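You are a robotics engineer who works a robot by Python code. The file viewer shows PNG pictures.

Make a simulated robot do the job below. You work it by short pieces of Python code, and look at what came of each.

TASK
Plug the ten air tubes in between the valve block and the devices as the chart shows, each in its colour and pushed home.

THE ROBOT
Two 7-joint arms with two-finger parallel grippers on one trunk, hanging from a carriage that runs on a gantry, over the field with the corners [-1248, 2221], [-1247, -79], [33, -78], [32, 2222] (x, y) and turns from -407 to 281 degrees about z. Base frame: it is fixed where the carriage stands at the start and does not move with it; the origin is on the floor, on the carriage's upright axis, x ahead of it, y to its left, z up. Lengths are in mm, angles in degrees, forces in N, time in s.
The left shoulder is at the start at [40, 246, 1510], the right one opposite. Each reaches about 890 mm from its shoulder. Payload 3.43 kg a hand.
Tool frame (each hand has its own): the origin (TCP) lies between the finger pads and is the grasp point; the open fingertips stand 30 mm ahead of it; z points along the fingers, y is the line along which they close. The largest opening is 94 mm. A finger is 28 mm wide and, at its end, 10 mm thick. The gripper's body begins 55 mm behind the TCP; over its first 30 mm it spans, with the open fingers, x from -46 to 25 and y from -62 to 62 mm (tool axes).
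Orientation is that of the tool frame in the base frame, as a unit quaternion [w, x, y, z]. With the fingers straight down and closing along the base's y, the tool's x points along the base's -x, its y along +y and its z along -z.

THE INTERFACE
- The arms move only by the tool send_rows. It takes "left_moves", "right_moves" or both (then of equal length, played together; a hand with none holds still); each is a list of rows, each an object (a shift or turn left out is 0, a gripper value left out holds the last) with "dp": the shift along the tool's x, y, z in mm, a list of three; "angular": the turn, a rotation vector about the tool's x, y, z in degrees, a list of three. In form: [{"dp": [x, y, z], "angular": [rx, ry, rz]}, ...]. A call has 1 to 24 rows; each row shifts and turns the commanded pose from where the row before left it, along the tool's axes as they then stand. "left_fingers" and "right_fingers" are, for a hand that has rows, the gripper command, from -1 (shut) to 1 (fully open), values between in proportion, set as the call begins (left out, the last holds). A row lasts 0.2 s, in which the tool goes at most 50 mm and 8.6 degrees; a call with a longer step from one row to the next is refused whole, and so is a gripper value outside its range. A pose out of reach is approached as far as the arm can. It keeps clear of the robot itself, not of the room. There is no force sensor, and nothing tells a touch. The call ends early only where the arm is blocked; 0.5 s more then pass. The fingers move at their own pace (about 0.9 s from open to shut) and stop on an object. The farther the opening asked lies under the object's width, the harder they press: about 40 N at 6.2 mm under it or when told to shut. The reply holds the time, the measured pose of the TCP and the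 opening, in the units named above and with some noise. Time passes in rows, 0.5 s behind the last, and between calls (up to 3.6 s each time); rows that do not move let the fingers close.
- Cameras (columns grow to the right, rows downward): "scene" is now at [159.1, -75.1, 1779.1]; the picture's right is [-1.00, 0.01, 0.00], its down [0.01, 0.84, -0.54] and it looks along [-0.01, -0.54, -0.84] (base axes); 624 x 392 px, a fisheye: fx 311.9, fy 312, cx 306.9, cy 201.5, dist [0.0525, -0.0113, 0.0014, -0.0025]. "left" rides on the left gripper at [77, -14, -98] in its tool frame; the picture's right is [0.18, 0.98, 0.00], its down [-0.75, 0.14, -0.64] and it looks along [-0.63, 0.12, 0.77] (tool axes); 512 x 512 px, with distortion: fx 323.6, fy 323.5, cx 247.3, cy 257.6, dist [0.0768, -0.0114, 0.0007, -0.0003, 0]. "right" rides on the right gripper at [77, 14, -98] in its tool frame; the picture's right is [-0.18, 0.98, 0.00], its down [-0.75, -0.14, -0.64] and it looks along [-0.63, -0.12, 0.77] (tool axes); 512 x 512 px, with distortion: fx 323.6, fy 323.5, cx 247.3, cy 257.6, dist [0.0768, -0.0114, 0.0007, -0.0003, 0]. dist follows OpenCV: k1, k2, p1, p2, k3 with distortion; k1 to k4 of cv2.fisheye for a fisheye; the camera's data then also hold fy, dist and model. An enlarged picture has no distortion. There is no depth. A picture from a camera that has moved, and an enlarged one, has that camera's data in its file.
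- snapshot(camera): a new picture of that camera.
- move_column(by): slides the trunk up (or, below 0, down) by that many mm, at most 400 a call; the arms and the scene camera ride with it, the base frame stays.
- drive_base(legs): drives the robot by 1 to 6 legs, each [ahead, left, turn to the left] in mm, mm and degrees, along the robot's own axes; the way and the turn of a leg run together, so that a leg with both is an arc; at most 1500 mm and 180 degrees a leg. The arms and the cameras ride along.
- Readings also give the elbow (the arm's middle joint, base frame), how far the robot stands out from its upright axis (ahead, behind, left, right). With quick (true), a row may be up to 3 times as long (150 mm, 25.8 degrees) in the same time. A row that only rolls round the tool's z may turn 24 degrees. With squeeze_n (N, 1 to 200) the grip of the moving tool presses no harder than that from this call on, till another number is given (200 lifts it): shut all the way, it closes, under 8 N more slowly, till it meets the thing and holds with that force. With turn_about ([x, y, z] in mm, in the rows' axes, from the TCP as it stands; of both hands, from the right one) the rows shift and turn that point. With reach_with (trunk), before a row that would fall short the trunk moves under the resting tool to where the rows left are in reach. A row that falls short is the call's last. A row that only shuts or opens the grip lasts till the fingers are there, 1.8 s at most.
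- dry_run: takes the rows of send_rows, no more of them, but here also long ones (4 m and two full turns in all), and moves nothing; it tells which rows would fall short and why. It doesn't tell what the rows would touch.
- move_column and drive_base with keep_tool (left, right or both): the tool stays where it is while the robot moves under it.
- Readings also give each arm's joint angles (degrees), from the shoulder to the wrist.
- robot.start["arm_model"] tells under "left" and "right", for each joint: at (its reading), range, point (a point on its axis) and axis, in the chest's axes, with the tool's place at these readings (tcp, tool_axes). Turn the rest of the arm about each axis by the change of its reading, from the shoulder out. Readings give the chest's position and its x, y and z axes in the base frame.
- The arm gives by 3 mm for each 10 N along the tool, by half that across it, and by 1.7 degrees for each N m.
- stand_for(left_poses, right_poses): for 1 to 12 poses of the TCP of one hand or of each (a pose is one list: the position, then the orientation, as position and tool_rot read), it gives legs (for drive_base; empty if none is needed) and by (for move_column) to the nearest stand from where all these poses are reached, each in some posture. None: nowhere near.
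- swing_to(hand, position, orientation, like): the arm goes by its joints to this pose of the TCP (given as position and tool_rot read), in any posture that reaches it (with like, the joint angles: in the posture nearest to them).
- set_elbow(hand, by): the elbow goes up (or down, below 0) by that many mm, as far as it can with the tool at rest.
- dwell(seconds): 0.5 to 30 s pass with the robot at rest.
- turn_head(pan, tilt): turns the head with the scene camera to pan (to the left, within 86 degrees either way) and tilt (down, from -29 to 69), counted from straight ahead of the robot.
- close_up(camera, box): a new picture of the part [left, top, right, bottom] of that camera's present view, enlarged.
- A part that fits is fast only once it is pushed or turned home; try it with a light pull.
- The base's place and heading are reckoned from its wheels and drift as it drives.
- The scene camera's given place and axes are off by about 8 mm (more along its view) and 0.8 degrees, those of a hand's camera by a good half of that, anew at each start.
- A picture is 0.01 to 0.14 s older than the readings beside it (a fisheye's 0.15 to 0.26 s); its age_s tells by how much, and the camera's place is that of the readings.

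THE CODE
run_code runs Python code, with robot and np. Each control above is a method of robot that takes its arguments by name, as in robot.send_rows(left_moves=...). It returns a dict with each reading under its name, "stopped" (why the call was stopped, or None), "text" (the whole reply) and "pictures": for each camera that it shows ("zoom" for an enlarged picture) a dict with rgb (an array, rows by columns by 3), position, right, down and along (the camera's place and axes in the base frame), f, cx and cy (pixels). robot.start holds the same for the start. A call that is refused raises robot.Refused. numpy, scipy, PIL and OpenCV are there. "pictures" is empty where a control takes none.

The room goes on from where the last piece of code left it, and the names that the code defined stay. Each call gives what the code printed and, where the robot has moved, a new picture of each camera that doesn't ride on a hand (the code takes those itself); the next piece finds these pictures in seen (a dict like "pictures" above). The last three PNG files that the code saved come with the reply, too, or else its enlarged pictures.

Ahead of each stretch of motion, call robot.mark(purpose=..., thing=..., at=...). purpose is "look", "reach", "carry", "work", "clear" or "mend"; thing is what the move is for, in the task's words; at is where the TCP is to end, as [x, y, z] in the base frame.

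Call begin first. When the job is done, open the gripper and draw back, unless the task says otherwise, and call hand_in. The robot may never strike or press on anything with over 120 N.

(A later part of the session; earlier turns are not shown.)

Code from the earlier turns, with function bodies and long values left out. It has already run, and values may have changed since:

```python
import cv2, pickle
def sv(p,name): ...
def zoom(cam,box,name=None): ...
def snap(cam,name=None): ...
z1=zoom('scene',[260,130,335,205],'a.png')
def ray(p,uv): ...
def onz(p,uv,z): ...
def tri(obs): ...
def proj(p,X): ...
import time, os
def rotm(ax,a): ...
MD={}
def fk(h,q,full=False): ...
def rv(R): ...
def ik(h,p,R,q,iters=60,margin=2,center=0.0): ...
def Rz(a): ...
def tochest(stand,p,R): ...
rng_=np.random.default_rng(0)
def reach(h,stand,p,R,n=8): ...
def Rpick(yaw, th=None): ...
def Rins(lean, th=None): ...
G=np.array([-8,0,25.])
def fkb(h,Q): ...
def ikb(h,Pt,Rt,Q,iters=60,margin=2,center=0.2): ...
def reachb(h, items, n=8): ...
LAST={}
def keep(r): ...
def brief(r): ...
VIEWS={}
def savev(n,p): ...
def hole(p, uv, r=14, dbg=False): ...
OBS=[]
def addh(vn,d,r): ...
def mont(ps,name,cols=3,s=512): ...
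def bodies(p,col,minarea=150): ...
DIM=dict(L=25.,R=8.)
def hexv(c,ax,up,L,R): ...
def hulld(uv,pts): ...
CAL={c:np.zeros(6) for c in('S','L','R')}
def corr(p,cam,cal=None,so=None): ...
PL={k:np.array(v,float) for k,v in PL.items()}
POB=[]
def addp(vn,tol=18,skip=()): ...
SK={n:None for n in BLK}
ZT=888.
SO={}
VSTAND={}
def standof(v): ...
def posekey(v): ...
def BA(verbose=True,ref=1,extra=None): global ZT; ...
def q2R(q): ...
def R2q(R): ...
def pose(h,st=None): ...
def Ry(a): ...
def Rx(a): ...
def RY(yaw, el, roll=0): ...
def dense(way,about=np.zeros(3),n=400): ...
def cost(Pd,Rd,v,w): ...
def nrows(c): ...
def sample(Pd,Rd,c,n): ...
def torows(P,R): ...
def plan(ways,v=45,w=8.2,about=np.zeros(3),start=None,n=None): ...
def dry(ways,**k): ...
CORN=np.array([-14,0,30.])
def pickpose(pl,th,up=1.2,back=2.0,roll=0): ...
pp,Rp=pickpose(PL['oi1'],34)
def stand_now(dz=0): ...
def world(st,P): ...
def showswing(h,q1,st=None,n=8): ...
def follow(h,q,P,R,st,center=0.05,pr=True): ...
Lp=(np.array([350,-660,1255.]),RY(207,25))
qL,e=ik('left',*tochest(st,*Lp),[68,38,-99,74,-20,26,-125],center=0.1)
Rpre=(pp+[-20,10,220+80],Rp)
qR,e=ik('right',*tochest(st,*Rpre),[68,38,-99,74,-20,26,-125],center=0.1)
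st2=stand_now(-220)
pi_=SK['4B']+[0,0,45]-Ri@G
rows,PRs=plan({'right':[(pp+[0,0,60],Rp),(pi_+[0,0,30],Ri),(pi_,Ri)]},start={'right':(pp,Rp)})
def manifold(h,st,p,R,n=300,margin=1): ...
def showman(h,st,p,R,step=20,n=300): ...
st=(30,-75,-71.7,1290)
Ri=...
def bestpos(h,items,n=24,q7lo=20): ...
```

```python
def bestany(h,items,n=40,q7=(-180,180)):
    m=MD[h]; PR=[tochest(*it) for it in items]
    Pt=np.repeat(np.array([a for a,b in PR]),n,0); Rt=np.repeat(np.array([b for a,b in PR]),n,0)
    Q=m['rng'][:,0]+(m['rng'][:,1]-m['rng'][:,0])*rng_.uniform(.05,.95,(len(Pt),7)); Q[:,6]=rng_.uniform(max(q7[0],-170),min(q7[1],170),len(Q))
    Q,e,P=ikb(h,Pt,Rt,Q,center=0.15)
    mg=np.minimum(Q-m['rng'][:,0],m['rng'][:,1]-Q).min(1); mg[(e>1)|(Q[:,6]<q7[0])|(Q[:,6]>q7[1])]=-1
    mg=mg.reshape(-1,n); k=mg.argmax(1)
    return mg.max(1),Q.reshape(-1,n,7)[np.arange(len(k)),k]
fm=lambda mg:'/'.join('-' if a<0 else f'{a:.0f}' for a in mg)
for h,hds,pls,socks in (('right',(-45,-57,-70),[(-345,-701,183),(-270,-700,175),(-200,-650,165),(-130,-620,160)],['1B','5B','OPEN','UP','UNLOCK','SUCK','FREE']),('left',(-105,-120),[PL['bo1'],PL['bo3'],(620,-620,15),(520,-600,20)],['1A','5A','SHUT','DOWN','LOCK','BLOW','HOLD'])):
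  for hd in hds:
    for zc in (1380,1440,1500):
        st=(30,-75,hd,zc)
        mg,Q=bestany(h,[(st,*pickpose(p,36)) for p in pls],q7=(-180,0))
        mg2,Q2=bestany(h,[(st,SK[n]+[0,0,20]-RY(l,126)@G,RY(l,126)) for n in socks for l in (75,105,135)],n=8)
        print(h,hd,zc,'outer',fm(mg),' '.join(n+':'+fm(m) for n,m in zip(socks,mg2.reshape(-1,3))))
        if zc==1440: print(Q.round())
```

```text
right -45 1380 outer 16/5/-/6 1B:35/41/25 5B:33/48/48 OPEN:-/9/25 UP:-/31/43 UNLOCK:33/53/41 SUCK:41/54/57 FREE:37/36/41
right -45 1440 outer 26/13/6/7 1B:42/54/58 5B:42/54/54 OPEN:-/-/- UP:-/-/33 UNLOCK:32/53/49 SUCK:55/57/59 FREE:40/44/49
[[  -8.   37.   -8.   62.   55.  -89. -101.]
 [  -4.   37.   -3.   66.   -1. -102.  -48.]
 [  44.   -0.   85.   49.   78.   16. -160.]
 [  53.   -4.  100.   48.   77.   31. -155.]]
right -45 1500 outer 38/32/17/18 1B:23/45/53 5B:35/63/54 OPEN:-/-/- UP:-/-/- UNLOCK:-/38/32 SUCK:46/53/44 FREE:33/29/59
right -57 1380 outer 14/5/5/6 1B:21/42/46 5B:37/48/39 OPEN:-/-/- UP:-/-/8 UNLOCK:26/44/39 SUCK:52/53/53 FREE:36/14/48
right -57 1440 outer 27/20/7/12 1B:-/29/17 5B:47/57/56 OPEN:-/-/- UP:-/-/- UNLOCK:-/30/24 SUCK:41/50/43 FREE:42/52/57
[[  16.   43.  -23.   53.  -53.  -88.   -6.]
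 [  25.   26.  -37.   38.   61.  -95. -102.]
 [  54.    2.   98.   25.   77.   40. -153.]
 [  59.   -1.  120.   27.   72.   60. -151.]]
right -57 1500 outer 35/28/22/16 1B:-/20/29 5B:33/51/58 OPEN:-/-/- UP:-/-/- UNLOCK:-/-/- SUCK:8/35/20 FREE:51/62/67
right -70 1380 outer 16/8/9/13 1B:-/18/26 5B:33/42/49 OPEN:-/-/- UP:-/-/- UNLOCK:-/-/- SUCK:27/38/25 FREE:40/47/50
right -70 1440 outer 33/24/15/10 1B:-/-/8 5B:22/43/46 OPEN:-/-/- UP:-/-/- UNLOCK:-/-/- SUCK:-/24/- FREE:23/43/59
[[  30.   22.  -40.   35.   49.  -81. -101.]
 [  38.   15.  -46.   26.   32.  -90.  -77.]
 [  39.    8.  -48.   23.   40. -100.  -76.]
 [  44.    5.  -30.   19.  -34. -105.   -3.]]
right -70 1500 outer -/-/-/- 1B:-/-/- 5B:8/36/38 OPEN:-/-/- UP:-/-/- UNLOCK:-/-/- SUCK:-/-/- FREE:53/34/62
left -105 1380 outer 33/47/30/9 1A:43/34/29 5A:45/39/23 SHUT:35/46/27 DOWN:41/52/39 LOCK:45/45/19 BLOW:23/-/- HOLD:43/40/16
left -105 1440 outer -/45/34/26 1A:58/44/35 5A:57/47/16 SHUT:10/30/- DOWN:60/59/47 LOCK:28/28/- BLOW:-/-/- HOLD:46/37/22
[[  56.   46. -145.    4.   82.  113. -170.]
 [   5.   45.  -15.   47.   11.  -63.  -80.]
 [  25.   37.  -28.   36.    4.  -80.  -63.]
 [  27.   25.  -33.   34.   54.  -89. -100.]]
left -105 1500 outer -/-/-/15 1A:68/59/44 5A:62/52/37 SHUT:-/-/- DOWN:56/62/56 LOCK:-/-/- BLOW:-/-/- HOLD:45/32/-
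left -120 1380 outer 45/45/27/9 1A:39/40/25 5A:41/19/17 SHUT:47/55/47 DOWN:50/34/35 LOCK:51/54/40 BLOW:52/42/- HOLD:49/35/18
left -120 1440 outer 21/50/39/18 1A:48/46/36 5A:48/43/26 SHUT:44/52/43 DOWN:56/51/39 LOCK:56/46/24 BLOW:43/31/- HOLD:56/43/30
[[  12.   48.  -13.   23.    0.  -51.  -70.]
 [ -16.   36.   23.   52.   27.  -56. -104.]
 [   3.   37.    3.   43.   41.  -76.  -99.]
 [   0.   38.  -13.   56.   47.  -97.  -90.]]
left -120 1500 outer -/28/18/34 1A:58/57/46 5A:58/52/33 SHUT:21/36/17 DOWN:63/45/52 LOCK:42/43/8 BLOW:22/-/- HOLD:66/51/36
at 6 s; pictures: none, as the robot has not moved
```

```python
h='right'; pls=[(-345,-701,183),(-250,-730,170),(-200,-650,165),(-130,-620,160)]; socks=['1B','5B','OPEN','UP','UNLOCK','SUCK','FREE']
for hd in (-50,-40,-30,-20):
    for zc in (1420,1460,1510,1550):
        st=(30,-75,hd,zc)
        mg0,_=bestpos(h,[(st,*pickpose(PL[n],36)) for n in ('oi1','oi3','oi5')],n=16)
        mg,Q=bestany(h,[(st,*pickpose(p,36)) for p in pls],q7=(-140,0),n=24)
        mg2,Q2=bestany(h,[(st,SK[n]+[0,0,20]-RY(l,126)@G,RY(l,126)) for n in socks for l in (85,105,125)],n=6)
        print(hd,zc,'inner',fm(mg0),'outer',fm(mg),' '.join(n+':'+fm(m) for n,m in zip(socks,mg2.reshape(-1,3))))
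```

```text
-50 1420 inner 7/3/2 outer 21/12/-/- 1B:41/33/19 5B:42/49/58 OPEN:-/-/- UP:-/-/16 UNLOCK:41/50/24 SUCK:51/53/58 FREE:46/44/47
-50 1460 inner 19/12/11 outer 31/25/5/3 1B:37/38/40 5B:48/60/56 OPEN:-/-/- UP:-/-/- UNLOCK:20/41/37 SUCK:51/53/51 FREE:52/50/-
-50 1510 inner 21/20/20 outer 38/-/20/10 1B:17/32/37 5B:53/59/67 OPEN:-/-/- UP:-/-/- UNLOCK:-/14/14 SUCK:40/44/39 FREE:60/40/62
-50 1550 inner 18/24/24 outer 21/-/-/- 1B:-/13/27 5B:31/55/57 OPEN:-/-/- UP:-/-/- UNLOCK:-/-/- SUCK:15/28/19 FREE:53/57/61
-40 1420 inner 13/2/2 outer 23/10/-/- 1B:42/54/- 5B:26/49/7 OPEN:-/16/27 UP:-/37/46 UNLOCK:51/46/51 SUCK:53/53/60 FREE:39/38/41
-40 1460 inner 15/9/8 outer 32/17/5/- 1B:46/52/59 5B:51/58/56 OPEN:-/-/- UP:-/24/37 UNLOCK:50/45/54 SUCK:57/58/48 FREE:45/19/48
-40 1510 inner 16/17/19 outer 41/23/14/8 1B:43/35/32 5B:53/57/67 OPEN:-/-/- UP:-/-/- UNLOCK:34/43/39 SUCK:53/56/52 FREE:7/53/55
-40 1550 inner 20/23/23 outer 33/-/26/22 1B:29/43/25 5B:40/63/67 OPEN:-/-/- UP:-/-/- UNLOCK:-/24/22 SUCK:41/44/40 FREE:50/7/65
-30 1420 inner 2/8/2 outer 27/12/-/- 1B:40/48/53 5B:36/45/46 OPEN:27/42/46 UP:28/20/50 UNLOCK:53/50/62 SUCK:52/47/58 FREE:32/35/39
-30 1460 inner 9/11/6 outer 33/23/6/- 1B:43/2/60 5B:46/22/52 OPEN:-/32/37 UP:30/47/54 UNLOCK:31/61/56 SUCK:35/62/54 FREE:26/41/45
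-30 1510 inner 15/15/17 outer 42/28/17/8 1B:50/6/67 5B:30/60/46 OPEN:-/-/- UP:-/32/38 UNLOCK:50/54/51 SUCK:61/61/60 FREE:12/47/53
-30 1550 inner 18/21/22 outer 36/-/26/24 1B:33/56/59 5B:58/48/69 OPEN:-/-/- UP:-/-/24 UNLOCK:-/43/37 SUCK:52/53/49 FREE:41/53/63
-20 1420 inner 6/-/4 outer 29/14/4/- 1B:39/50/51 5B:11/29/41 OPEN:48/38/54 UP:38/39/59 UNLOCK:50/55/54 SUCK:30/33/51 FREE:12/34/29
-20 1460 inner 11/5/6 outer 32/25/9/- 1B:42/-/52 5B:24/-/48 OPEN:39/50/49 UP:44/53/50 UNLOCK:25/26/52 SUCK:34/38/36 FREE:29/37/46
-20 1510 inner 14/14/15 outer 43/32/19/9 1B:16/57/39 5B:44/46/56 OPEN:-/34/37 UP:35/50/56 UNLOCK:59/62/55 SUCK:29/45/37 FREE:32/38/42
-20 1550 inner 20/20/20 outer 36/-/29/24 1B:40/66/67 5B:49/41/46 OPEN:-/-/- UP:-/37/45 UNLOCK:48/52/49 SUCK:53/55/49 FREE:28/39/37
at 6 s; pictures: none, as the robot has not moved
```

```python
st=(30,-75,-26,1511)
pp,Rp=pickpose(PL['oi1'],36)
print('pick');showman('right',st,pp,Rp,step=10,n=500)
pre=(pp+[-15,8,85],Rp)
print('pre');showman('right',st,*pre,step=10,n=500)
mg,Q=bestpos('right',[(st,*pre),(st,pp,Rp)],n=40); print(mg,Q.round())
qpre=Q[0]; showswing('right',qpre,st,10)
Ri=RY(110,126); pi_=SK['UNLOCK']+[0,0,50]-Ri@G
rows,PRs=plan({'right':[(pp+[0,0,70],RY(8,45)),(pi_+[0,10,30],Ri),(pi_,Ri)]},start={'right':(pp,Rp)})
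follow('right',Q[1],*PRs['right'],st);
```

```text
pick
    [ -17.   43.   -4.   59.  -33.   27. -167.] m 5 elbow [-181. -502. 1264.]
    [ -17.   49.  -16.   62.  -19.   31. -155.] m 17 elbow [-185. -521. 1282.]
    [ -15.   53.  -28.   63.   -7.   32. -145.] m 27 elbow [-182. -537. 1296.]
    [ -10.   57.  -41.   63.    5.   32. -135.] m 37 elbow [-173. -553. 1307.]
    [ 168.  125.  145.   63.   -0.   32. -139.] m 2 elbow [-177. -547. 1303.]
    [  -4.   59.  -55.   62.   16.   31. -126.] m 46 elbow [-161. -565. 1315.]
    [   5.   61.  -73.   60.   27.   29. -116.] m 56 elbow [-143. -577. 1321.]
    [  -2.   60.  -59.   62.   19.   31. -123.] m 49 elbow [-157. -569. 1317.]
    [   6.   61.  -75.   60.   29.   29. -115.] m 55 elbow [-141. -578. 1321.]
    [  18.   60.  -98.   57.   42.   24. -103.] m 42 elbow [-115. -588. 1323.]
    [  26.   58. -116.   54.   51.   18.  -94.] m 31 elbow [ -93. -591. 1321.]
    [  32.   54. -133.   50.   60.   11.  -85.] m 14 elbow [ -70. -591. 1316.]
    [ 39.  24. 133.  39.  76. -67. -37.] m 8 elbow [  44. -532. 1265.]
    [ 38.  18. 121.  44.  69. -80. -25.] m 15 elbow [  63. -508. 1252.]
    [ 37.  13. 115.  49.  62. -86. -16.] m 22 elbow [  75. -490. 1244.]
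    [ 36.  11. 114.  51.  57. -88. -10.] m 27 elbow [  81. -480. 1241.]
    [ 36.   9. 112.  54.  50. -90.  -3.] m 25 elbow [  88. -469. 1237.]
    [ 36.   7. 112.  58.  39. -92.   7.] m 23 elbow [  95. -456. 1234.]
    [ 36.   5. 113.  60.  29. -92.  17.] m 23 elbow [ 100. -447. 1232.]
    [ 36.   4. 114.  62.  19. -93.  25.] m 22 elbow [ 103. -441. 1230.]
    [ 35.   3. 118.  63.  -3. -93.  44.] m 22 elbow [ 103. -433. 1227.]
    [ 35.   3. 120.  62. -16. -93.  54.] m 22 elbow [  99. -432. 1224.]
    [ 34.   3. 121.  61. -24. -93.  61.] m 22 elbow [  94. -432. 1222.]
    [ 32.   5. 123.  58. -39. -92.  74.] m 23 elbow [  81. -433. 1217.]
    [ 32.   5. 123.  57. -41. -91.  76.] m 24 elbow [  79. -433. 1216.]
    [ 28.   7. 122.  52. -56. -88.  91.] m 25 elbow [  55. -435. 1208.]
    [ 26.   8. 120.  49. -62. -86.  98.] m 22 elbow [  43. -435. 1205.]
    [ 21.  10. 114.  43. -70. -78. 109.] m 14 elbow [  16. -436. 1199.]
    [ 17.  11. 107.  40. -74. -71. 116.] m 10 elbow [  -4. -437. 1196.]
    [  6.  16.  76.  37. -78. -39. 135.] m 6 elbow [ -62. -443. 1197.]
    [  1.  20.  60.  39. -75. -23. 143.] m 9 elbow [ -86. -447. 1201.]
    [ -5.  25.  41.  44. -69.  -4. 155.] m 15 elbow [-116. -455. 1210.]
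    [ -6.  25.  38.  45. -68.  -2. 156.] m 16 elbow [-120. -456. 1212.]
    [-10.  29.  26.  49. -61.   9. 165.] m 7 elbow [-141. -464. 1222.]
pre
    [ -32.   39.   21.   81.  -46.   15. -167.] m 5 elbow [-239. -464. 1277.]
    [ -36.   48.   10.   83.  -30.   21. -156.] m 16 elbow [-250. -497. 1314.]
    [ -38.   56.    1.   85.  -16.   24. -146.] m 26 elbow [-249. -526. 1344.]
    [ -37.   65.  -14.   85.    0.   25. -135.] m 29 elbow [-233. -559. 1374.]
    [ -27.   73.  -34.   85.   15.   24. -125.] m 39 elbow [-209. -586. 1394.]
    [ 153.  107.  146.   85.   15.   24. -125.] m 1 elbow [-209. -587. 1395.]
    [  -4.   77.  -66.   84.   28.   22. -116.] m 56 elbow [-180. -607. 1407.]
    [  -9.   77.  -60.   84.   26.   22. -118.] m 54 elbow [-185. -604. 1406.]
    [ 158.  106.  137.   85.   19.   23. -122.] m 10 elbow [-200. -594. 1399.]
    [   1.   78.  -74.   83.   30.   21. -115.] m 54 elbow [-174. -610. 1409.]
    [  41.   75. -126.   81.   45.   15. -105.] m 21 elbow [-129. -628. 1415.]
    [  29.   -2.   91.   78.   58. -112.    5.] m 3 elbow [  98. -403. 1214.]
    [  32.   -3.   96.   81.   46. -110.   14.] m 5 elbow [ 113. -401. 1221.]
    [  34.   -4.  101.   83.   35. -109.   21.] m 6 elbow [ 123. -400. 1227.]
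    [  38.   -5.  108.   85.   16. -107.   34.] m 8 elbow [ 138. -403. 1236.]
    [  40.   -4.  114.   85.    0. -107.   45.] m 8 elbow [ 146. -410. 1244.]
    [  41.   -4.  115.   85.   -1. -107.   45.] m 8 elbow [ 146. -411. 1245.]
    [  43.   -2.  121.   85.  -18. -107.   57.] m 8 elbow [ 149. -422. 1251.]
    [  44.   -0.  126.   83.  -31. -108.   66.] m 7 elbow [ 149. -433. 1256.]
    [  46.    3.  133.   80.  -50. -110.   78.] m 5 elbow [ 143. -452. 1261.]
    [  47.    6.  137.   78.  -60. -112.   86.] m 3 elbow [ 137. -465. 1264.]
    [-12.  17.  55.  71. -82. -16. 170.] m 2 elbow [-137. -403. 1197.]
[ 7.32 15.33] [[  44.   -1.  123.   84.  -24. -108.   61.]
 [  -6.   25.   39.   45.  -69.   -3.  156.]]
   0.0 tcp [ 141. -598. 1173.] z [-0. -0. -1.] elbow [-104. -641. 1579.] wrist [ 141. -598. 1363.]
   0.1 tcp [ 255. -669. 1269.] z [ 0.44 -0.2  -0.87] elbow [-145. -637. 1541.] wrist [ 171. -631. 1435.]
   0.2 tcp [ 294. -754. 1407.] z [ 0.69 -0.44 -0.57] elbow [-172. -628. 1493.] wrist [ 162. -669. 1515.]
   0.3 tcp [ 243. -839. 1539.] z [ 0.69 -0.69 -0.23] elbow [-181. -616. 1439.] wrist [ 112. -708. 1583.]
   0.4 tcp [ 122. -912. 1613.] z [ 0.47 -0.88 -0.03] elbow [-173. -601. 1384.] wrist [  32. -744. 1618.]
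   0.5 tcp [ -27. -959. 1599.] z [ 0.18 -0.98 -0.04] elbow [-147. -583. 1331.] wrist [ -62. -772. 1607.]
   0.6 tcp [-147. -973. 1496.] z [-0.01 -0.96 -0.26] elbow [-104. -561. 1286.] wrist [-145. -789. 1546.]
   0.7 tcp [-197. -948. 1336.] z [-0.01 -0.82 -0.57] elbow [ -48. -536. 1253.] wrist [-195. -792. 1443.]
   0.8 tcp [-159. -885. 1166.] z [ 0.2  -0.58 -0.79] elbow [  17. -505. 1236.] wrist [-196. -776. 1317.]
   0.9 tcp [ -45. -787. 1035.] z [ 0.52 -0.26 -0.81] elbow [  85. -469. 1236.] wrist [-144. -737. 1189.]
   1.0 tcp [ 107. -663.  973.] z [ 0.81  0.05 -0.59] elbow [ 150. -427. 1253.] wrist [ -46. -673. 1085.]
   0 [ -5.  24.  41.  44. -69.  -5. 154.] 0.0 elbow [-116. -455. 1210.]
   1 [ -8.  22.  45.  56. -72. -12. 161.] 0.0 elbow [-125. -436. 1204.]
   2 [ -9.  20.  49.  69. -79. -23. 170.] 0.0 elbow [-127. -424. 1200.]
   3 [-10.  21.  47.  73. -79. -26. 169.] 0.0 elbow [-133. -428. 1204.]
   4 [-11.  23.  44.  76. -78. -28. 166.] 0.0 elbow [-139. -434. 1208.]
   5 [-11.  25.  41.  79. -77. -30. 163.] 0.0 elbow [-143. -444. 1213.]
   6 [-11.  27.  38.  80. -76. -32. 160.] 0.0 elbow [-146. -454. 1219.]
   7 [-10.  29.  35.  81. -75. -35. 156.] 0.0 elbow [-146. -466. 1225.]
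   8 [-10.  32.  33.  81. -73. -37. 151.] 0.0 elbow [-145. -477. 1231.]
   9 [ -9.  34.  30.  81. -71. -40. 145.] 0.0 elbow [-142. -488. 1237.]
   10 [ -7.  35.  27.  80. -68. -42. 138.] 0.0 elbow [-139. -497. 1242.]
   11 [ -6.  37.  25.  80. -64. -44. 131.] 0.0 elbow [-137. -506. 1246.]
   12 [ -6.  38.  22.  79. -60. -46. 123.] 0.0 elbow [-135. -513. 1252.]
   13 [ -5.  40.  19.  78. -54. -46. 114.] 0.0 elbow [-134. -521. 1258.]
   14 [ -5.  42.  15.  77. -48. -46. 106.] 0.0 elbow [-135. -529. 1265.]
   15 [ -4.  45.  11.  77. -42. -45.  99.] 0.0 elbow [-136. -538. 1273.]
   16 [ -4.  47.   6.  75. -35. -43.  91.] 0.0 elbow [-138. -547. 1282.]
   17 [ -3.  50.   1.  74. -29. -41.  84.] 0.0 elbow [-139. -555. 1291.]
   18 [ -1.  50.  -3.  70. -24. -38.  80.] 0.0 elbow [-129. -557. 1290.]
   19 [  1.  48.  -5.  66. -22. -37.  77.] 0.0 elbow [-120. -556. 1285.]
at 6 s; pictures: none, as the robot has not moved
```

```python
robot.mark(purpose='reach',thing='orange tube for 4B - CHANGER UNLOCK, inner plug',at=[float(a) for a in pp])
r=keep(robot.drive_base(legs=[[0,0,45.7]])); 
r=keep(robot.turn_head(pan=-62,tilt=56)); print(r['text'])
pr=snap('right','a.png'); pl=snap('left','b.png')
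for el,yw,up in ((55,15,70),(45,8,45),(36,3.9,35)):
    Rq=RY(yw,el); pq=pp+Rp@CORN+[0,0,up]-Rq@CORN
    dry({'right':[(pq,Rq),(pp,Rp)]})
```

```text
t: 10.5
left_position: [498.4, -321.2, 1157.5]
left_tool_rot: [0.0, 0.224, 0.975, 0.001]
left_width: 94.1
left_joint angles: [31.6, -12.1, -31.7, 78.2, 19.1, -112.2, 15.2]
left_elbow: [307.8, -33.0, 1245.9]
right_position: [141.2, -597.8, 1172.4]
right_tool_rot: [-0.001, 0.223, 0.975, 0.0]
right_width: 94.0
right_joint angles: [-36.2, 107.2, 11.9, 124.6, -61.3, -2.4, 131.2]
right_elbow: [-102.6, -641.0, 1574.8]
trunk travel left (down, up): [-663.0, 118.0]
robot x, y, heading: [27.9, -75.2, -25.9]
stands out: [578.0, 94.0, 314.0, 649.0]
chest position: [29.7, -74.9, 1510.9]
chest axes: [[0.8998, -0.4362, 0.0], [0.4362, 0.8998, 0.0], [0.0, 0.0, 1.0]]
head pan, tilt: [-62.1, 56.0]
22 rows: right hand would fall short: row 10, 11, 12, 13, 14, 15, 16, 17, 18, 19, 20, 21, 22 (row 10: joint 1, 7 at its end (1 is at the shoulder); short by 5.0 mm and 3.0 degrees; another posture of the arm reaches the last pose; with reach_with the robot looks for a place from which the rows are in reach)
21 rows: every row is in reach
21 rows: every row is in reach
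at 10 s; pictures: scene, a.png, b.png
```

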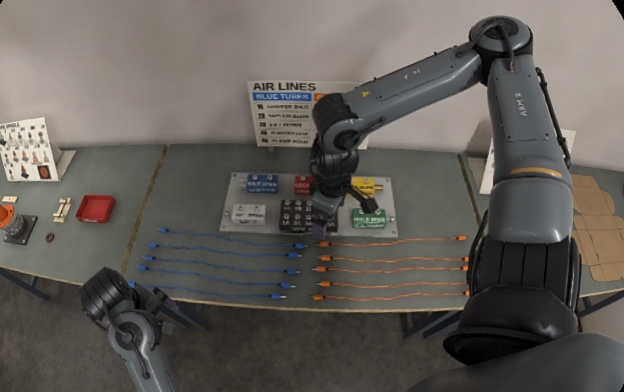

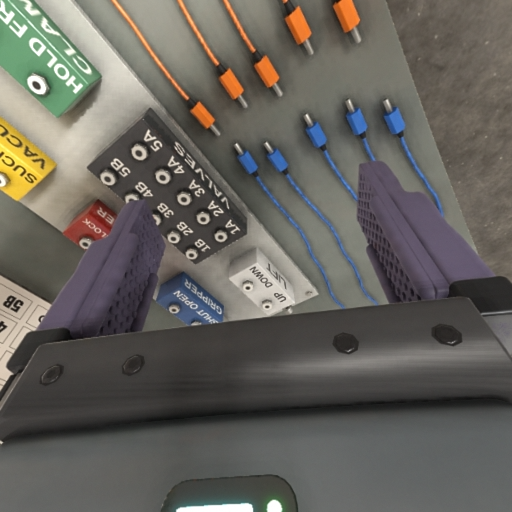

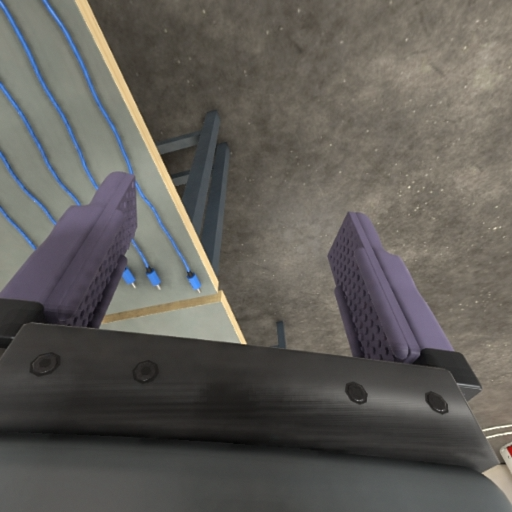

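```python
CAMN={'L':'left','R':'right','S':'scene'}; STAND=2; NV=[2]
def cview(p,c): 
    return corr(p,c,CAL[c],SO.get(STAND))
def newview(c,box,key):
    p=zoom(CAMN[c],[float(b) for b in box]); n=f'{key}_{len(VIEWS)}'; p=savev(n,p); p['key']=key; VSTAND[n]=STAND; return n
def boxat(c,uv,s):
    W,H=(624,392) if c=='S' else (512,512)
    x=min(max(uv[0]-s/2,0),W-s); y=min(max(uv[1]-s/2,0),H-s); return [round(x),round(y),round(x)+s,round(y)+s]
def observe(c,socks=(),plugs=(),tol=5,size=None,verbose=True):
    NV[0]+=1; key=f'{c}v{NV[0]}'; full=snap(CAMN[c]); p=cview(full,c); W,H=(624,392) if c=='S' else (512,512); got=[]; vs=[]
    size=size or (80 if c=='S' else 110)
    T={}
    for n in socks: T[n]=(SK[n],9.)
    for n in plugs: T[n]=(np.r_[PL[n][:2],ZT+7],19.)
    todo={}
    for n,(X,rad) in T.items():
        d=X-p['position']; 
        if d@p['along']<0.55*np.linalg.norm(d): continue
        uv=proj(p,X)[0]; rp=rad*p['f']/(d@p['along'])*1.15+2
        if not(rp*.5<uv[0]<W-rp*.5 and rp*.5<uv[1]<H-rp*.5): continue
        if c!='S' and uv[1]>345: continue
        todo[n]=(uv,rp)
    while todo:
        n0=next(iter(todo)); s=int(max(size,2.6*todo[n0][1])); grp=[n0]
        def bb(g): return np.min([todo[k][0]-todo[k][1] for k in g],0),np.max([todo[k][0]+todo[k][1] for k in g],0)
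        for k in sorted(todo,key=lambda k:np.linalg.norm(todo[k][0]-todo[n0][0]))[1:]:
            a,b=bb(grp+[k])
            if (b-a).max()<s: grp.append(k)
        a,b=bb(grp); vn=newview(c,boxat(c,(a+b)/2,s),key); vs.append(vn); z=cview(VIEWS[vn],c)
        for n in grp:
            X=T[n][0]; uv=proj(z,X)[0]; sc=z['f']/((X-z['position'])@z['along']); todo.pop(n)
            if n in SK:
                o=hole(z,uv,7.3*sc)
                if o is not None and np.linalg.norm(o[0]-uv)<tol*sc and 0.85<o[1][1]/(3.6*sc)<1.3:
                    OBS.append((vn,n,o[0])); got.append((n,(onz(z,o[0],X[2])-X)[:2].round(1).tolist()))
            else:
                bs=[b for b in bodies(z,n[0]) if np.linalg.norm(b['c']-uv)<(tol+4)*sc]
                ax=Rz(PL[n][2])[:,0]; hv=proj(z,hexv(X,ax,np.array([0,0,1.]),DIM['L'],DIM['R'])); ar=cv2.contourArea(cv2.convexHull(hv.astype(np.float32)))
                if bs and 0.9<cv2.contourArea(cv2.convexHull(bs[0]['pts'].astype(np.float32)))/ar<1.12:
                    POB.append((vn,n,bs[0]['pts'])); got.append((n,(onz(z,bs[0]['c'],X[2])-X)[:2].round(1).tolist()))
    if verbose: print(key,got)
    return full,vs
t0=time.time()
INNER=[f'{c}i{i}' for c in 'ob' for i in range(1,6)]; OUTER=[f'{c}o{i}' for c in 'ob' for i in range(1,6)]
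f,vs=observe('R',SK,INNER,tol=7); observe('S',SK,INNER+OUTER,tol=7); observe('L',(),OUTER[5:],tol=8)
print(time.time()-t0)
x,sd,blocks=BA(ref=2)
mont([VIEWS[v] for v in vs[:6]],'a.png')
```

```text
Rv3 [('1A', [-1.8, 0.6]), ('2A', [-1.8, 0.6]), ('1B', [-1.6, 0.4]), ('2B', [-1.6, 0.3]), ('3A', [-1.8, 0.5]), ('DOWN', [-1.8, 0.7]), ('4A', [-1.8, 0.4]), ('5A', [-1.9, 0.3]), ('5B', [-1.9, 0.0]), ('UNLOCK', [-1.4, -0.5]), ('OPEN', [-1.1, 0.1]), ('UP', [-1.9, 0.9]), ('HOLD', [-2.2, -0.1]), ('oi1', [-2.1, 0.4]), ('oi2', [-2.2, 0.4]), ('oi3', [-2.1, 0.5]), ('oi4', [-2.3, 0.5]), ('bi1', [-2.1, 0.4]), ('bi2', [-2.1, 0.6]), ('bi3', [-2.2, 0.6]), ('bi4', [-2.3, 0.6]), ('bi5', [-2.4, 0.6])]
Sv4 [('1A', [-1.3, -0.2]), ('2A', [-1.4, -0.1]), ('1B', [-1.4, -0.3]), ('2B', [-1.4, -0.2]), ('3A', [-1.3, -0.1]), ('3B', [-1.4, -0.1]), ('DOWN', [-1.3, -0.5]), ('bi1', [-1.1, 0.0]), ('bi2', [-1.0, 0.1]), ('oi1', [-1.5, 0.1]), ('oi2', [-1.3, 0.3]), ('FREE', [-1.3, 0.5]), ('oi3', [-1.2, 0.2]), ('LOCK', [-1.7, -0.2]), ('OPEN', [-1.6, -0.5]), ('SHUT', [-1.6, -0.6]), ('BLOW', [-1.8, 0.4]), ('UP', [-1.2, -0.6]), ('bi3', [-0.9, 0.0]), ('oi4', [-0.9, 0.1]), ('oi5', [-0.8, 0.0]), ('bi4', [-0.7, -0.1]), ('bi5', [-0.6, -0.3]), ('oo1', [-3.1, 1.2]), ('bo1', [0.6, -1.2]), ('bo2', [0.9, -1.1]), ('bo3', [1.0, -1.0]), ('bo4', [1.1, -1.0])]
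Lv5 [('bo4', [-0.6, 1.5]), ('bo5', [-0.6, 1.6])]
18.881224393844604
it 13 {}
S [-2.61  0.81  6.46 -0.1   0.02 -0.06] [1.3  1.88 2.61 0.11 0.1  0.13]
L [ 2.28 -4.77 -3.27 -0.48 -0.02 -0.06] [1.27 1.67 2.42 0.1  0.11 0.12]
R [-4.95  1.15 -4.34  0.03 -0.19 -0.23] [1.79 1.66 2.24 0.09 0.12 0.11]
stands {0: array([-0.74,  0.27, -0.09]), 1: array([-1.12,  0.74,  0.01])}
table,L,R [858.25  26.03   8.03] [3.59 0.14 0.04]
z {'C': (np.float64(915.83), np.float64(3.45)), 'G': (np.float64(915.86), np.float64(3.41)), 'K': (np.float64(916.52), np.float64(3.39)), 'L': (np.float64(916.14), np.float64(3.39)), 'U': (np.float64(915.03), np.float64(3.65)), 'V': (np.float64(916.3), np.float64(3.37))}
at 10 s; pictures: a.png
```

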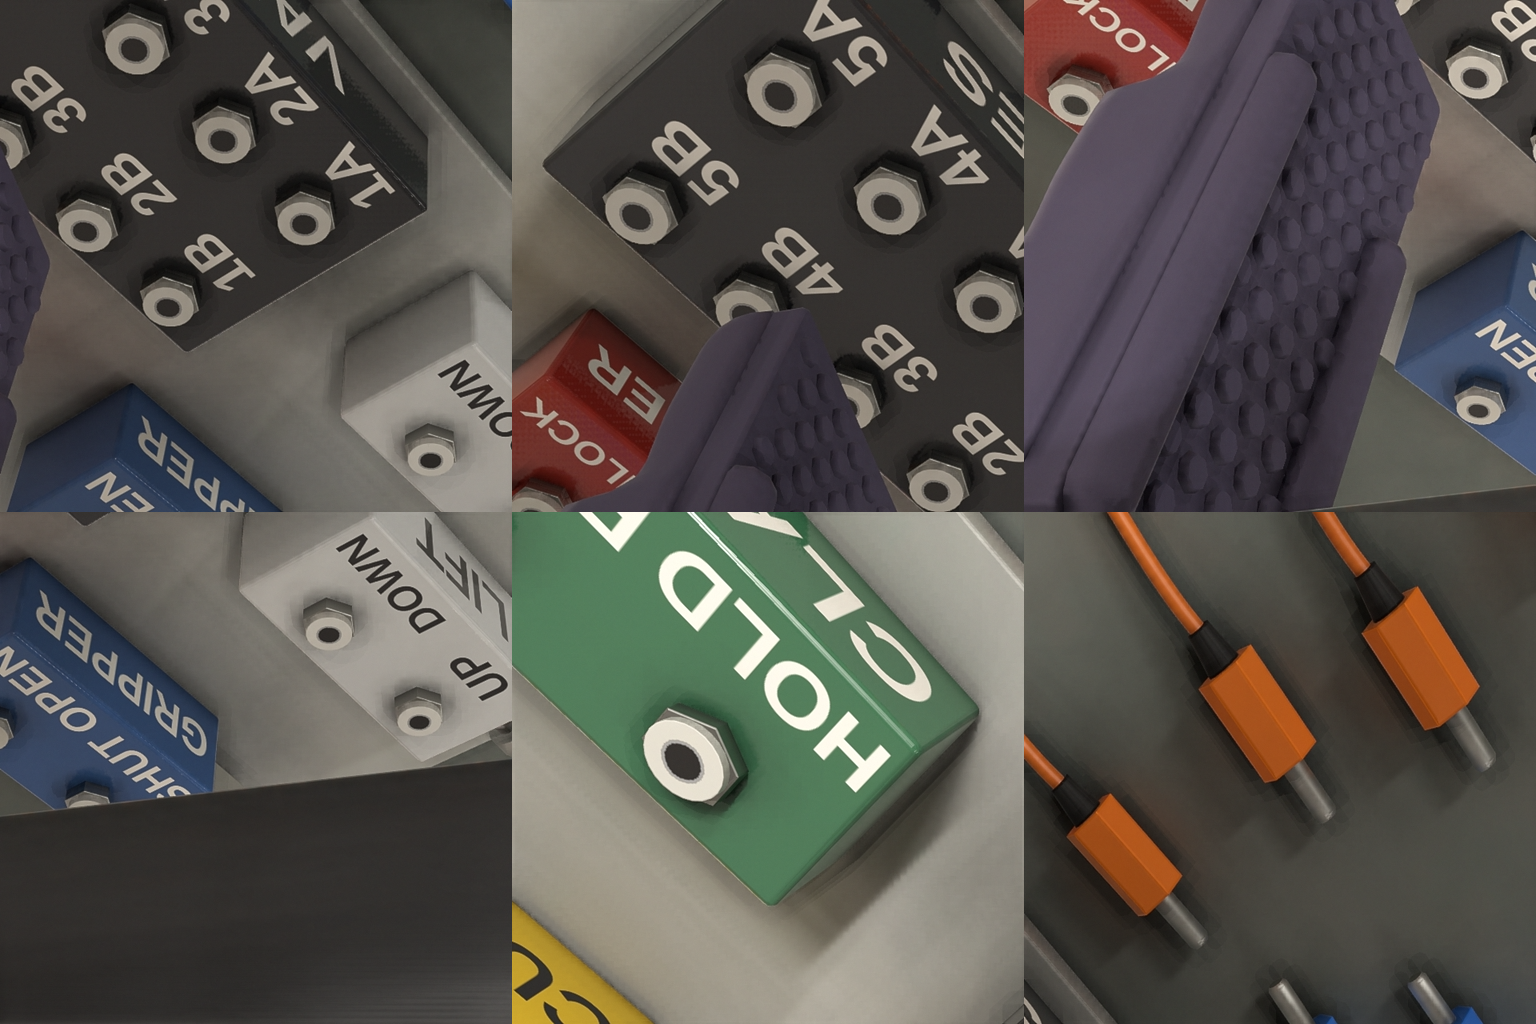

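```python
st=stand_now()
pp,Rp=pickpose(PL['oi1'],36)
def above(pp,Rp,yaw,el,up,back=0):
    Rq=RY(yaw,el); t=Rz(yaw)[:,0]; return pp+Rp@CORN+[0,0,up]-back*t-Rq@CORN,Rq
pre=above(pp,Rp,8,45,45)
rows,PRs=plan({'right':[pre,(pp,Rp)]})
follow('right',np.array(LAST['right_joint angles']),*PRs['right'],st);
Ri=RY(110,126); pi_=SK['UNLOCK']+[0,0,50]-Ri@G
dry({'right':[pre,(pp,Rp),above(pp,Rp,8,48,60),(pi_+[0,10,30],Ri),(pi_-[0,0,35],Ri)]})
for pr_ in (pre,above(pp,Rp,10,55,60),above(pp,Rp,4,36,35)):
    print('pre');showman('right',st,*pr_,step=30,n=400)
```

```text
0 [-36. 109.  10. 125. -60.  -2. 131.] 0.0 elbow [-100. -641. 1585.]
   1 [-34. 108.   8. 123. -59.   1. 134.] 0.0 elbow [-104. -640. 1584.]
   2 [-32. 106.   7. 120. -59.   4. 137.] 0.0 elbow [-113. -640. 1577.]
   3 [-30. 104.   5. 117. -58.   7. 141.] 0.0 elbow [-122. -639. 1568.]
   4 [-29. 102.   4. 114. -58.  10. 145.] 0.0 elbow [-131. -639. 1557.]
   5 [-28.  99.   3. 112. -58.  12. 148.] 0.0 elbow [-140. -638. 1544.]
   6 [-27.  96.   2. 109. -58.  13. 152.] 0.0 elbow [-150. -636. 1528.]
   7 [-23.  91.  -0. 106. -59.  14. 155.] 0.0 elbow [-161. -632. 1505.]
   8 [-25.  85.   5. 103. -63.  13. 157.] 0.0 elbow [-174. -625. 1473.]
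   9 [-25.  80.   6. 100. -63.  13. 160.] 0.0 elbow [-183. -617. 1449.]
   10 [-25.  76.   8.  97. -64.  12. 163.] 0.0 elbow [-190. -608. 1427.]
   11 [-25.  71.   9.  94. -64.  11. 166.] 0.0 elbow [-197. -597. 1403.]
   12 [-24.  66.  11.  92. -65.  10. 169.] 0.0 elbow [-201. -584. 1379.]
   13 [-22.  59.  14.  88. -68.   7. 170.] 0.0 elbow [-203. -563. 1344.]
   14 [-20.  51.  19.  84. -72.   2. 170.] 0.0 elbow [-198. -538. 1309.]
   15 [-18.  44.  24.  80. -74.  -3. 170.] 0.0 elbow [-189. -514. 1278.]
   16 [-16.  37.  29.  76. -76.  -8. 170.] 0.0 elbow [-176. -490. 1253.]
   17 [-14.  32.  34.  73. -76. -12. 170.] 0.0 elbow [-163. -469. 1233.]
   18 [-12.  27.  38.  69. -75. -15. 170.] 0.0 elbow [-149. -450. 1218.]
   19 [-11.  23.  41.  65. -72. -16. 169.] 0.0 elbow [-138. -437. 1208.]
   20 [ -7.  23.  43.  52. -71. -10. 159.] 0.0 elbow [-123. -443. 1207.]
   21 [ -5.  24.  44.  44. -71.  -7. 153.] 0.0 elbow [-113. -453. 1209.]
39 rows: every row is in reach
pre
    [ -23.   44.   10.   74.  -46.    9. -167.] m 5 elbow [-204. -499. 1276.]
    [ -16.   68.  -34.   79.   -6.   21. -135.] m 37 elbow [-189. -583. 1365.]
    [ 164.  112.  146.   79.   -6.   21. -135.] m 1 elbow [-189. -583. 1365.]
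    [  23.   74.  -92.   78.   19.   19. -116.] m 55 elbow [-139. -619. 1397.]
    [  -2.   72.  -57.   79.    6.   21. -126.] m 46 elbow [-169. -602. 1382.]
    [ 166.  111.  141.   79.   -3.   21. -133.] m 4 elbow [-185. -588. 1369.]
    [  50.   70. -132.   76.   34.   15. -104.] m 15 elbow [ -95. -633. 1406.]
    [ 58.  29. 145.  61.  83. -37. -61.] m 1 elbow [  87. -575. 1335.]
    [ 33.   5.  90.  63.  78. -97. -16.] m 6 elbow [  96. -445. 1229.]
    [ 33.  -2.  93.  74.  46. -97.  13.] m 18 elbow [ 115. -408. 1224.]
    [ 34.  -5.  99.  78.  21. -97.  33.] m 18 elbow [ 125. -396. 1226.]
    [ 36.  -5. 109.  78. -17. -97.  63.] m 18 elbow [ 128. -397. 1228.]
    [ 36.  -3. 114.  75. -41. -97.  81.] m 18 elbow [ 120. -408. 1227.]
    [ 32.   5. 118.  63. -81. -96. 117.] m 3 elbow [  80. -435. 1217.]
    [ -6.  19.  51.  64. -78. -26. 164.] m 6 elbow [-111. -426. 1197.]
    [ -7.  20.  48.  64. -77. -24. 166.] m 6 elbow [-119. -429. 1200.]
pre
    [ -21.   42.   16.   80.  -56.   -7. -166.] m 6 elbow [-196. -496. 1269.]
    [ -15.   71.  -31.   85.  -18.   10. -135.] m 37 elbow [-185. -596. 1385.]
    [  33.   78.  -95.   86.    2.   12. -120.] m 52 elbow [-138. -629. 1426.]
    [   4.   77.  -58.   86.   -7.   12. -127.] m 45 elbow [-162. -615. 1409.]
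    [ 168.  107.  145.   85.  -16.   11. -133.] m 2 elbow [-181. -600. 1391.]
    [ 67.  23. 139.  74.  76. -31. -59.] m 8 elbow [ 137. -568. 1372.]
    [ 28.  -4.  77.  77.  65. -96.   7.] m 19 elbow [ 104. -393. 1214.]
    [ 28.  -7.  80.  82.  46. -95.  23.] m 16 elbow [ 110. -375. 1213.]
    [ 30. -10.  96.  85. -20. -95.  74.] m 13 elbow [ 122. -362. 1217.]
    [ 31.  -7. 101.  82. -45. -95.  94.] m 16 elbow [ 117. -377. 1217.]
    [ 31.  -5. 104.  79. -60. -96. 107.] m 18 elbow [ 109. -389. 1215.]
    [ -3.  16.  52.  72. -82. -42. 170.] m 2 elbow [ -92. -420. 1192.]
pre
    [ -24.   43.    6.   69.  -37.   22. -166.] m 6 elbow [-207. -493. 1274.]
    [ -19.   61.  -32.   73.    3.   29. -135.] m 37 elbow [-197. -560. 1335.]
    [   7.   68.  -78.   70.   30.   25. -114.] m 54 elbow [-152. -597. 1358.]
    [  -4.   67.  -60.   71.   21.   27. -121.] m 51 elbow [-170. -586. 1352.]
    [ 165.  116.  140.   72.    9.   28. -130.] m 5 elbow [-189. -570. 1342.]
    [  25.   67. -107.   68.   43.   20. -103.] m 40 elbow [-120. -610. 1362.]
    [ 35.   9. 102.  56.  75. -97. -20.] m 9 elbow [  84. -470. 1236.]
    [ 35.   6. 102.  61.  63. -99.  -9.] m 16 elbow [  95. -453. 1232.]
    [ 38.  -0. 116.  73.  -0. -99.  43.] m 16 elbow [ 125. -423. 1235.]
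    [ 38.  -0. 116.  73.  -3. -99.  45.] m 16 elbow [ 125. -424. 1235.]
    [ 36.   5. 129.  64. -56. -99.  88.] m 16 elbow [  98. -442. 1228.]
    [ 31.   9. 129.  54. -78. -96. 110.] m 6 elbow [  64. -450. 1218.]
    [ -9.  21.  46.  57. -73. -10. 161.] m 11 elbow [-128. -432. 1204.]
    [ -3.  17.  61.  53. -80. -24. 154.] m 4 elbow [ -94. -425. 1194.]
    [-12.  24.  39.  59. -69.  -2. 166.] m 6 elbow [-146. -438. 1212.]
at 10 s; pictures: scene
```

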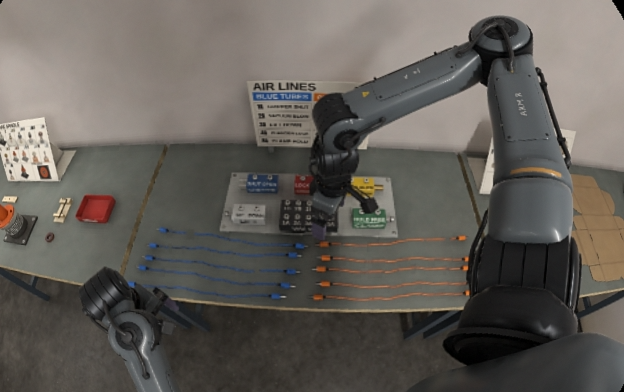

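```python
CMD={}
def wcmd(w): return float(np.clip(w/47.-1,-1,1))
def go(ways,fing=None,v=45,w=8.2,about=np.zeros(3),check=True,fromcmd=False,verbose=True,n=None,**kw):
    start={h:CMD[h] for h in ways} if fromcmd else None
    rows,PRs=plan(ways,v=v,w=w,about=about,start=start,n=n); N=len(next(iter(rows.values())))
    if check:
        rr=rows if N<=24 else plan(ways,v=v,w=w,about=about,start=start,n=24)[0]
        d=robot.dry_run(**rr)
        if 'every row is in reach' not in d['text'] and 'reach_with' not in kw: print('NOT SENT:',d['text']); return None
    parts=int(np.ceil(N/24)); cuts=np.linspace(0,N,parts+1).round().astype(int)
    for i in range(parts):
        a={k:val[cuts[i]:cuts[i+1]] for k,val in rows.items()}
        if i==0:
            for h,wd in (fing or {}).items(): a[h+'_fingers']=wcmd(wd)
        r=keep(robot.send_rows(**a,**kw))
        if r['stopped']: print('STOPPED',r['stopped'],r['text']); break
    for h in ways:
        CMD[h]=ways[h][-1]; p,R=pose(h); pt,Rt=ways[h][-1]
        if verbose: print(f"{h} {N} rows t={LAST['t']} err",(p-pt).round(1),np.degrees(rv(R@Rt.T)).round(2),'w',LAST[h+'_width'],'q',np.round(LAST[h+'_joint angles']).astype(int).tolist(),'elbow',np.round(LAST[h+'_elbow']).astype(int).tolist())
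    return r
print('plate edge',onz(corr(z1,'S',so=SO[0]),(300,490),ZT),'valve front',onz(corr(z1,'S',so=SO[0]),(505,463),ZT+9))
pre=above(pp,Rp,4,38,38)
robot.mark(purpose='reach',thing='orange tube for 4B - CHANGER UNLOCK, inner plug',at=[float(a) for a in pp])
r=go({'right':[above(pp,Rp,0,50,95),pre]},fing={'right':32})
if r: print(r['text']); print(r['pictures'].keys())
pr=snap('right','a.png')
```

```text
plate edge [ 192.04 -705.3   858.25] valve front [  94.44 -713.46  867.25]
NOT SENT: right hand would fall short: row 14, 15, 16, 17, 18 (row 14: joint 5, 7 at its end (1 is at the shoulder); short by 7.0 mm and 6.0 degrees; another posture of the arm reaches the last pose; with reach_with the robot looks for a place from which the rows are in reach)
at 10 s; pictures: scene, a.png
```

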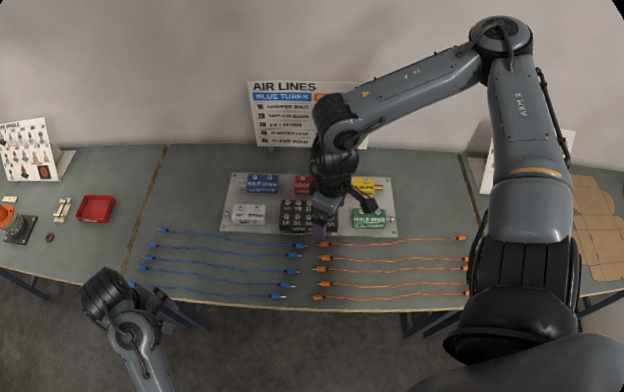

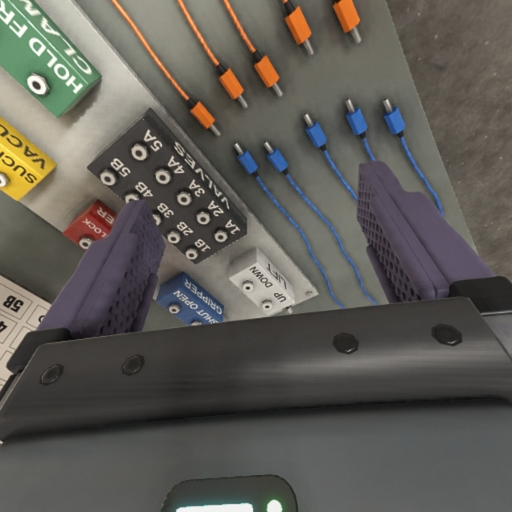

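```python
pre=above(pp,Rp,5,38,34)
r=go({'right':[pre]},fing={'right':32})
if r: print(r['text']); print(r['pictures'].keys())
pr=snap('right','a.png')
```

```text
NOT SENT: right hand would fall short: row 10, 11, 12, 13, 14, 15, 16, 17, 18, 19, 20 (row 10: joint 1, 7 at its end (1 is at the shoulder); short by 7.0 mm and 4.0 degrees; another posture of the arm reaches the last pose; with reach_with the robot looks for a place from which the rows are in reach)
at 10 s; pictures: scene, a.png
```

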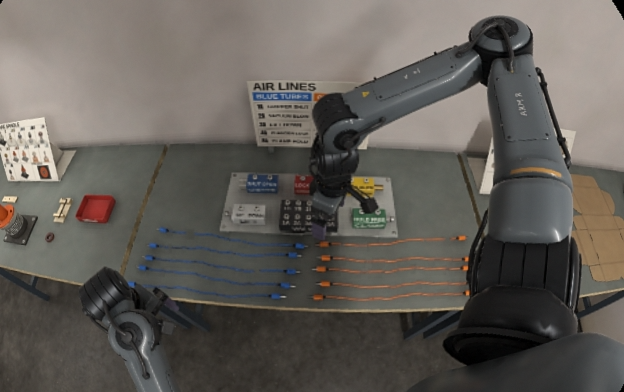

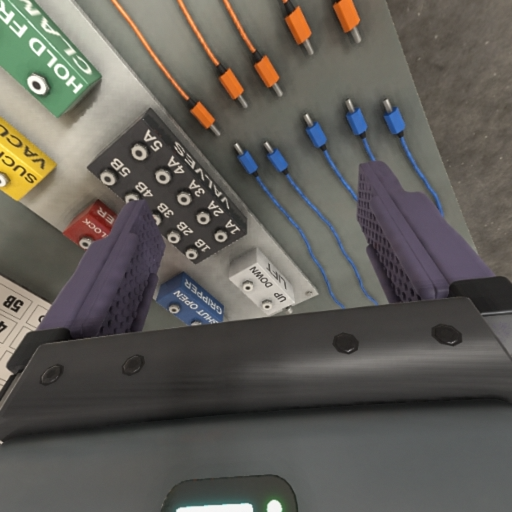

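```python
def ok(ways,n=None,**k):
    rows,_=plan(ways,n=n,**k)
    if len(next(iter(rows.values())))>24: rows,_=plan(ways,n=24,**k)
    t=robot.dry_run(**rows)['text']; return ('every row is in reach' in t),t
for wp in [(50,75,90),(35,70,100),(30,60,70),(60,85,120),(20,65,80),(40,50,70)]:
    w1=above(pp,Rp,*wp)
    a=ok({'right':[w1,pre]}); b=ok({'right':[w1,pre,(pp,Rp),above(pp,Rp,8,48,60),(pi_+[0,10,30],Ri),(pi_-[0,0,35],Ri)]})
    print(wp,a[1][:150],'|',b[1][:150])
```

```text
(50, 75, 90) right hand would fall short: row 8, 9, 10, 11, 12, 13, 14, 15, 16, 17, 18, 19, 20, 21 (row 8: joint 1, 7 at its end (1 is at the shoulder); short by 8 | right hand would fall short: row 5, 6, 7, 8, 9, 10, 11, 12, 13, 14, 15, 16, 17, 18, 19, 20, 21, 22, 23, 24 (row 5: joint 1, 7 at its end (1 is at the 
(35, 70, 100) right hand would fall short: row 9, 10, 11, 12, 13, 14, 15, 16, 17, 18, 19, 20, 21, 22 (row 9: joint 1, 7 at its end (1 is at the shoulder); short by  | right hand would fall short: row 5, 6, 7, 8, 9, 10, 11, 12, 13, 14, 15, 16, 17, 18, 19, 20, 21, 22, 23, 24 (row 5: joint 1, 7 at its end (1 is at the 
(30, 60, 70) right hand would fall short: row 9, 10, 11, 12, 13, 14, 15, 16, 17, 18, 19, 20 (row 9: joint 1, 7 at its end (1 is at the shoulder); short by 12.0 mm  | right hand would fall short: row 6, 7, 8, 9, 10, 11, 12, 13, 14, 15, 16, 17, 18, 19, 20, 21, 22, 23, 24 (row 6: joint 1, 7 at its end (1 is at the sho
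(60, 85, 120) right hand would fall short: row 8, 9, 10, 11, 12, 13, 14, 15, 16, 17, 18, 19, 20, 21 (row 8: joint 1, 7 at its end (1 is at the shoulder); short by 1 | right hand would fall short: row 5, 6, 7, 8, 9, 10, 11, 12, 13, 14, 15, 16, 17, 18, 19, 20, 21, 22, 23, 24 (row 5: joint 1, 7 at its end (1 is at the 
(20, 65, 80) right hand would fall short: row 9, 10, 11, 12, 13, 14, 15, 16, 17, 18, 19, 20, 21, 22 (row 9: joint 1, 7 at its end (1 is at the shoulder); short by  | right hand would fall short: row 6, 7, 8, 9, 10, 11, 12, 13, 14, 15, 16, 17, 18, 19, 20, 21, 22, 23, 24 (row 6: joint 1, 7 at its end (1 is at the sho
(40, 50, 70) right hand would fall short: row 9, 10, 11, 12, 13, 14, 15, 16, 17, 18, 19, 20 (row 9: joint 1, 7 at its end (1 is at the shoulder); short by 16.0 mm  | right hand would fall short: row 5, 6, 7, 8, 9, 10, 11, 12, 13, 14, 15, 16, 17, 18, 19, 20, 21, 22, 23, 24 (row 5: joint 1, 7 at its end (1 is at the
at 10 s; pictures: scene
```

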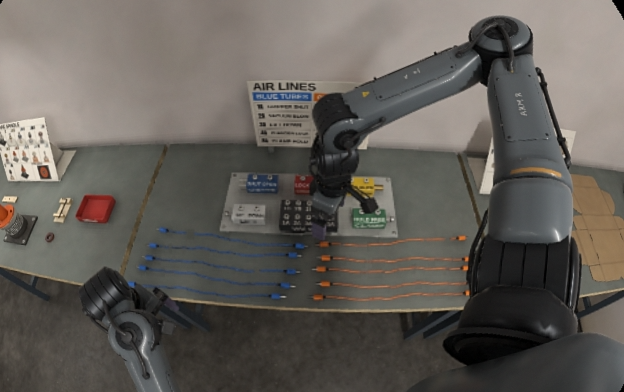

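```python
st=stand_now()
print('here');showman('right',st,*pose('right'),step=12,n=500)
for yw,el,up in ((45,70,110),(30,60,80)):
    w1=above(pp,Rp,yw,el,up); print(yw,el,up,w1[0]); showman('right',st,*w1,step=25,n=400)
q1,e=ik('right',*tochest(st,*above(pp,Rp,45,70,110)),[-15,35,25,95,-70,-35,165],center=0); print(q1.round(),e); showswing('right',q1,st)
```

```text
here
    [ 119.   83. -136.  123.  -74.   -6.  128.] m 10 elbow [-126. -643. 1523.]
    [-39. 105.  16. 124. -64.  -3. 130.] m 20 elbow [-109. -643. 1567.]
    [-34. 131.  -7. 126. -33.   4. 139.] m 16 elbow [ -21. -611. 1675.]
    [122.  -2. 139. 126.  35.   3. 159.] m 8 elbow [ 225. -451. 1671.]
    [114. -10. 130. 125.  48.   1. 163.] m 9 elbow [ 259. -419. 1628.]
45 70 110 [ 138.52 -667.64 1002.42]
    [   8.   73.  -38.   86.  -54.    5. -163.] m 9 elbow [-144. -619. 1401.]
    [  70.   78. -117.   89.  -34.   14. -149.] m 23 elbow [-105. -645. 1464.]
    [  23.   77.  -58.   87.  -48.    8. -158.] m 14 elbow [-134. -629. 1423.]
    [ 87.  21. 141.  84.  61.   0. -88.] m 6 elbow [ 173. -574. 1469.]
    [ 81.  15. 132.  82.  70.  -7. -82.] m 14 elbow [ 192. -550. 1437.]
    [   8.    7.   34.   84.   64. -113.   11.] m 2 elbow [  -1. -401. 1185.]
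    [  11.   -2.   49.   90.   26. -107.   36.] m 8 elbow [  31. -363. 1182.]
    [  15.   -6.   59.   91.    1. -106.   52.] m 9 elbow [  54. -353. 1187.]
    [  15.   -6.   60.   91.   -2. -106.   54.] m 9 elbow [  56. -353. 1187.]
    [  18.   -7.   66.   91.  -17. -107.   63.] m 8 elbow [  69. -355. 1192.]
    [  29.   -5.   84.   84.  -61. -112.   92.] m 3 elbow [ 107. -385. 1214.]
30 60 80 [ 133.99 -671.13  972.43]
    [ -11.   64.  -13.   80.  -51.    8. -163.] m 9 elbow [-174. -584. 1351.]
    [  49.   79. -103.   84.  -16.   20. -138.] m 34 elbow [-123. -637. 1441.]
    [  13.   77.  -57.   83.  -29.   17. -147.] m 25 elbow [-148. -622. 1414.]
    [  56.   78. -112.   85.  -14.   20. -136.] m 35 elbow [-117. -639. 1446.]
    [ 73.  23. 137.  73.  76. -15. -72.] m 8 elbow [ 145. -575. 1399.]
    [  17.    1.   55.   77.   61. -107.   10.] m 8 elbow [  51. -394. 1194.]
    [  18.   -2.   59.   80.   48. -105.   20.] m 10 elbow [  60. -382. 1193.]
    [  20.   -5.   67.   84.   26. -103.   36.] m 12 elbow [  74. -368. 1196.]
    [  23.   -7.   75.   85.    2. -103.   53.] m 12 elbow [  87. -363. 1200.]
    [  25.   -7.   81.   84.  -16. -103.   65.] m 12 elbow [  95. -367. 1204.]
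    [  32.   -1.   99.   75.  -68. -108.  103.] m 7 elbow [ 108. -413. 1222.]
[ -6.  44.  15.  76. -82. -23. 170.] 21.19786121809797
   0.0 tcp [ 142. -598. 1173.] z [-0. -0. -1.] elbow [-104. -641. 1579.] wrist [ 142. -598. 1363.]
   0.12 tcp [ 151. -642. 1173.] z [ 0.08 -0.03 -1.  ] elbow [-135. -639. 1546.] wrist [ 135. -635. 1362.]
   0.25 tcp [ 150. -680. 1168.] z [ 0.14 -0.06 -0.99] elbow [-159. -633. 1510.] wrist [ 124. -669. 1356.]
   0.38 tcp [ 143. -711. 1155.] z [ 0.18 -0.07 -0.98] elbow [-176. -624. 1470.] wrist [ 109. -698. 1342.]
   0.5 tcp [ 133. -730. 1134.] z [ 0.21 -0.05 -0.98] elbow [-185. -611. 1428.] wrist [  93. -720. 1319.]
   0.62 tcp [ 124. -737. 1105.] z [ 0.23 -0.02 -0.97] elbow [-186. -595. 1386.] wrist [  80. -734. 1290.]
   0.75 tcp [ 120. -730. 1069.] z [ 0.25  0.04 -0.97] elbow [-179. -577. 1345.] wrist [  72. -738. 1253.]
   0.88 tcp [ 124. -709. 1030.] z [ 0.28  0.13 -0.95] elbow [-164. -557. 1306.] wrist [  71. -733. 1211.]
   1.0 tcp [ 137. -673.  991.] z [ 0.3   0.23 -0.93] elbow [-141. -534. 1271.] wrist [  80. -717. 1167.]
at 10 s; pictures: none, as the robot has not moved
```

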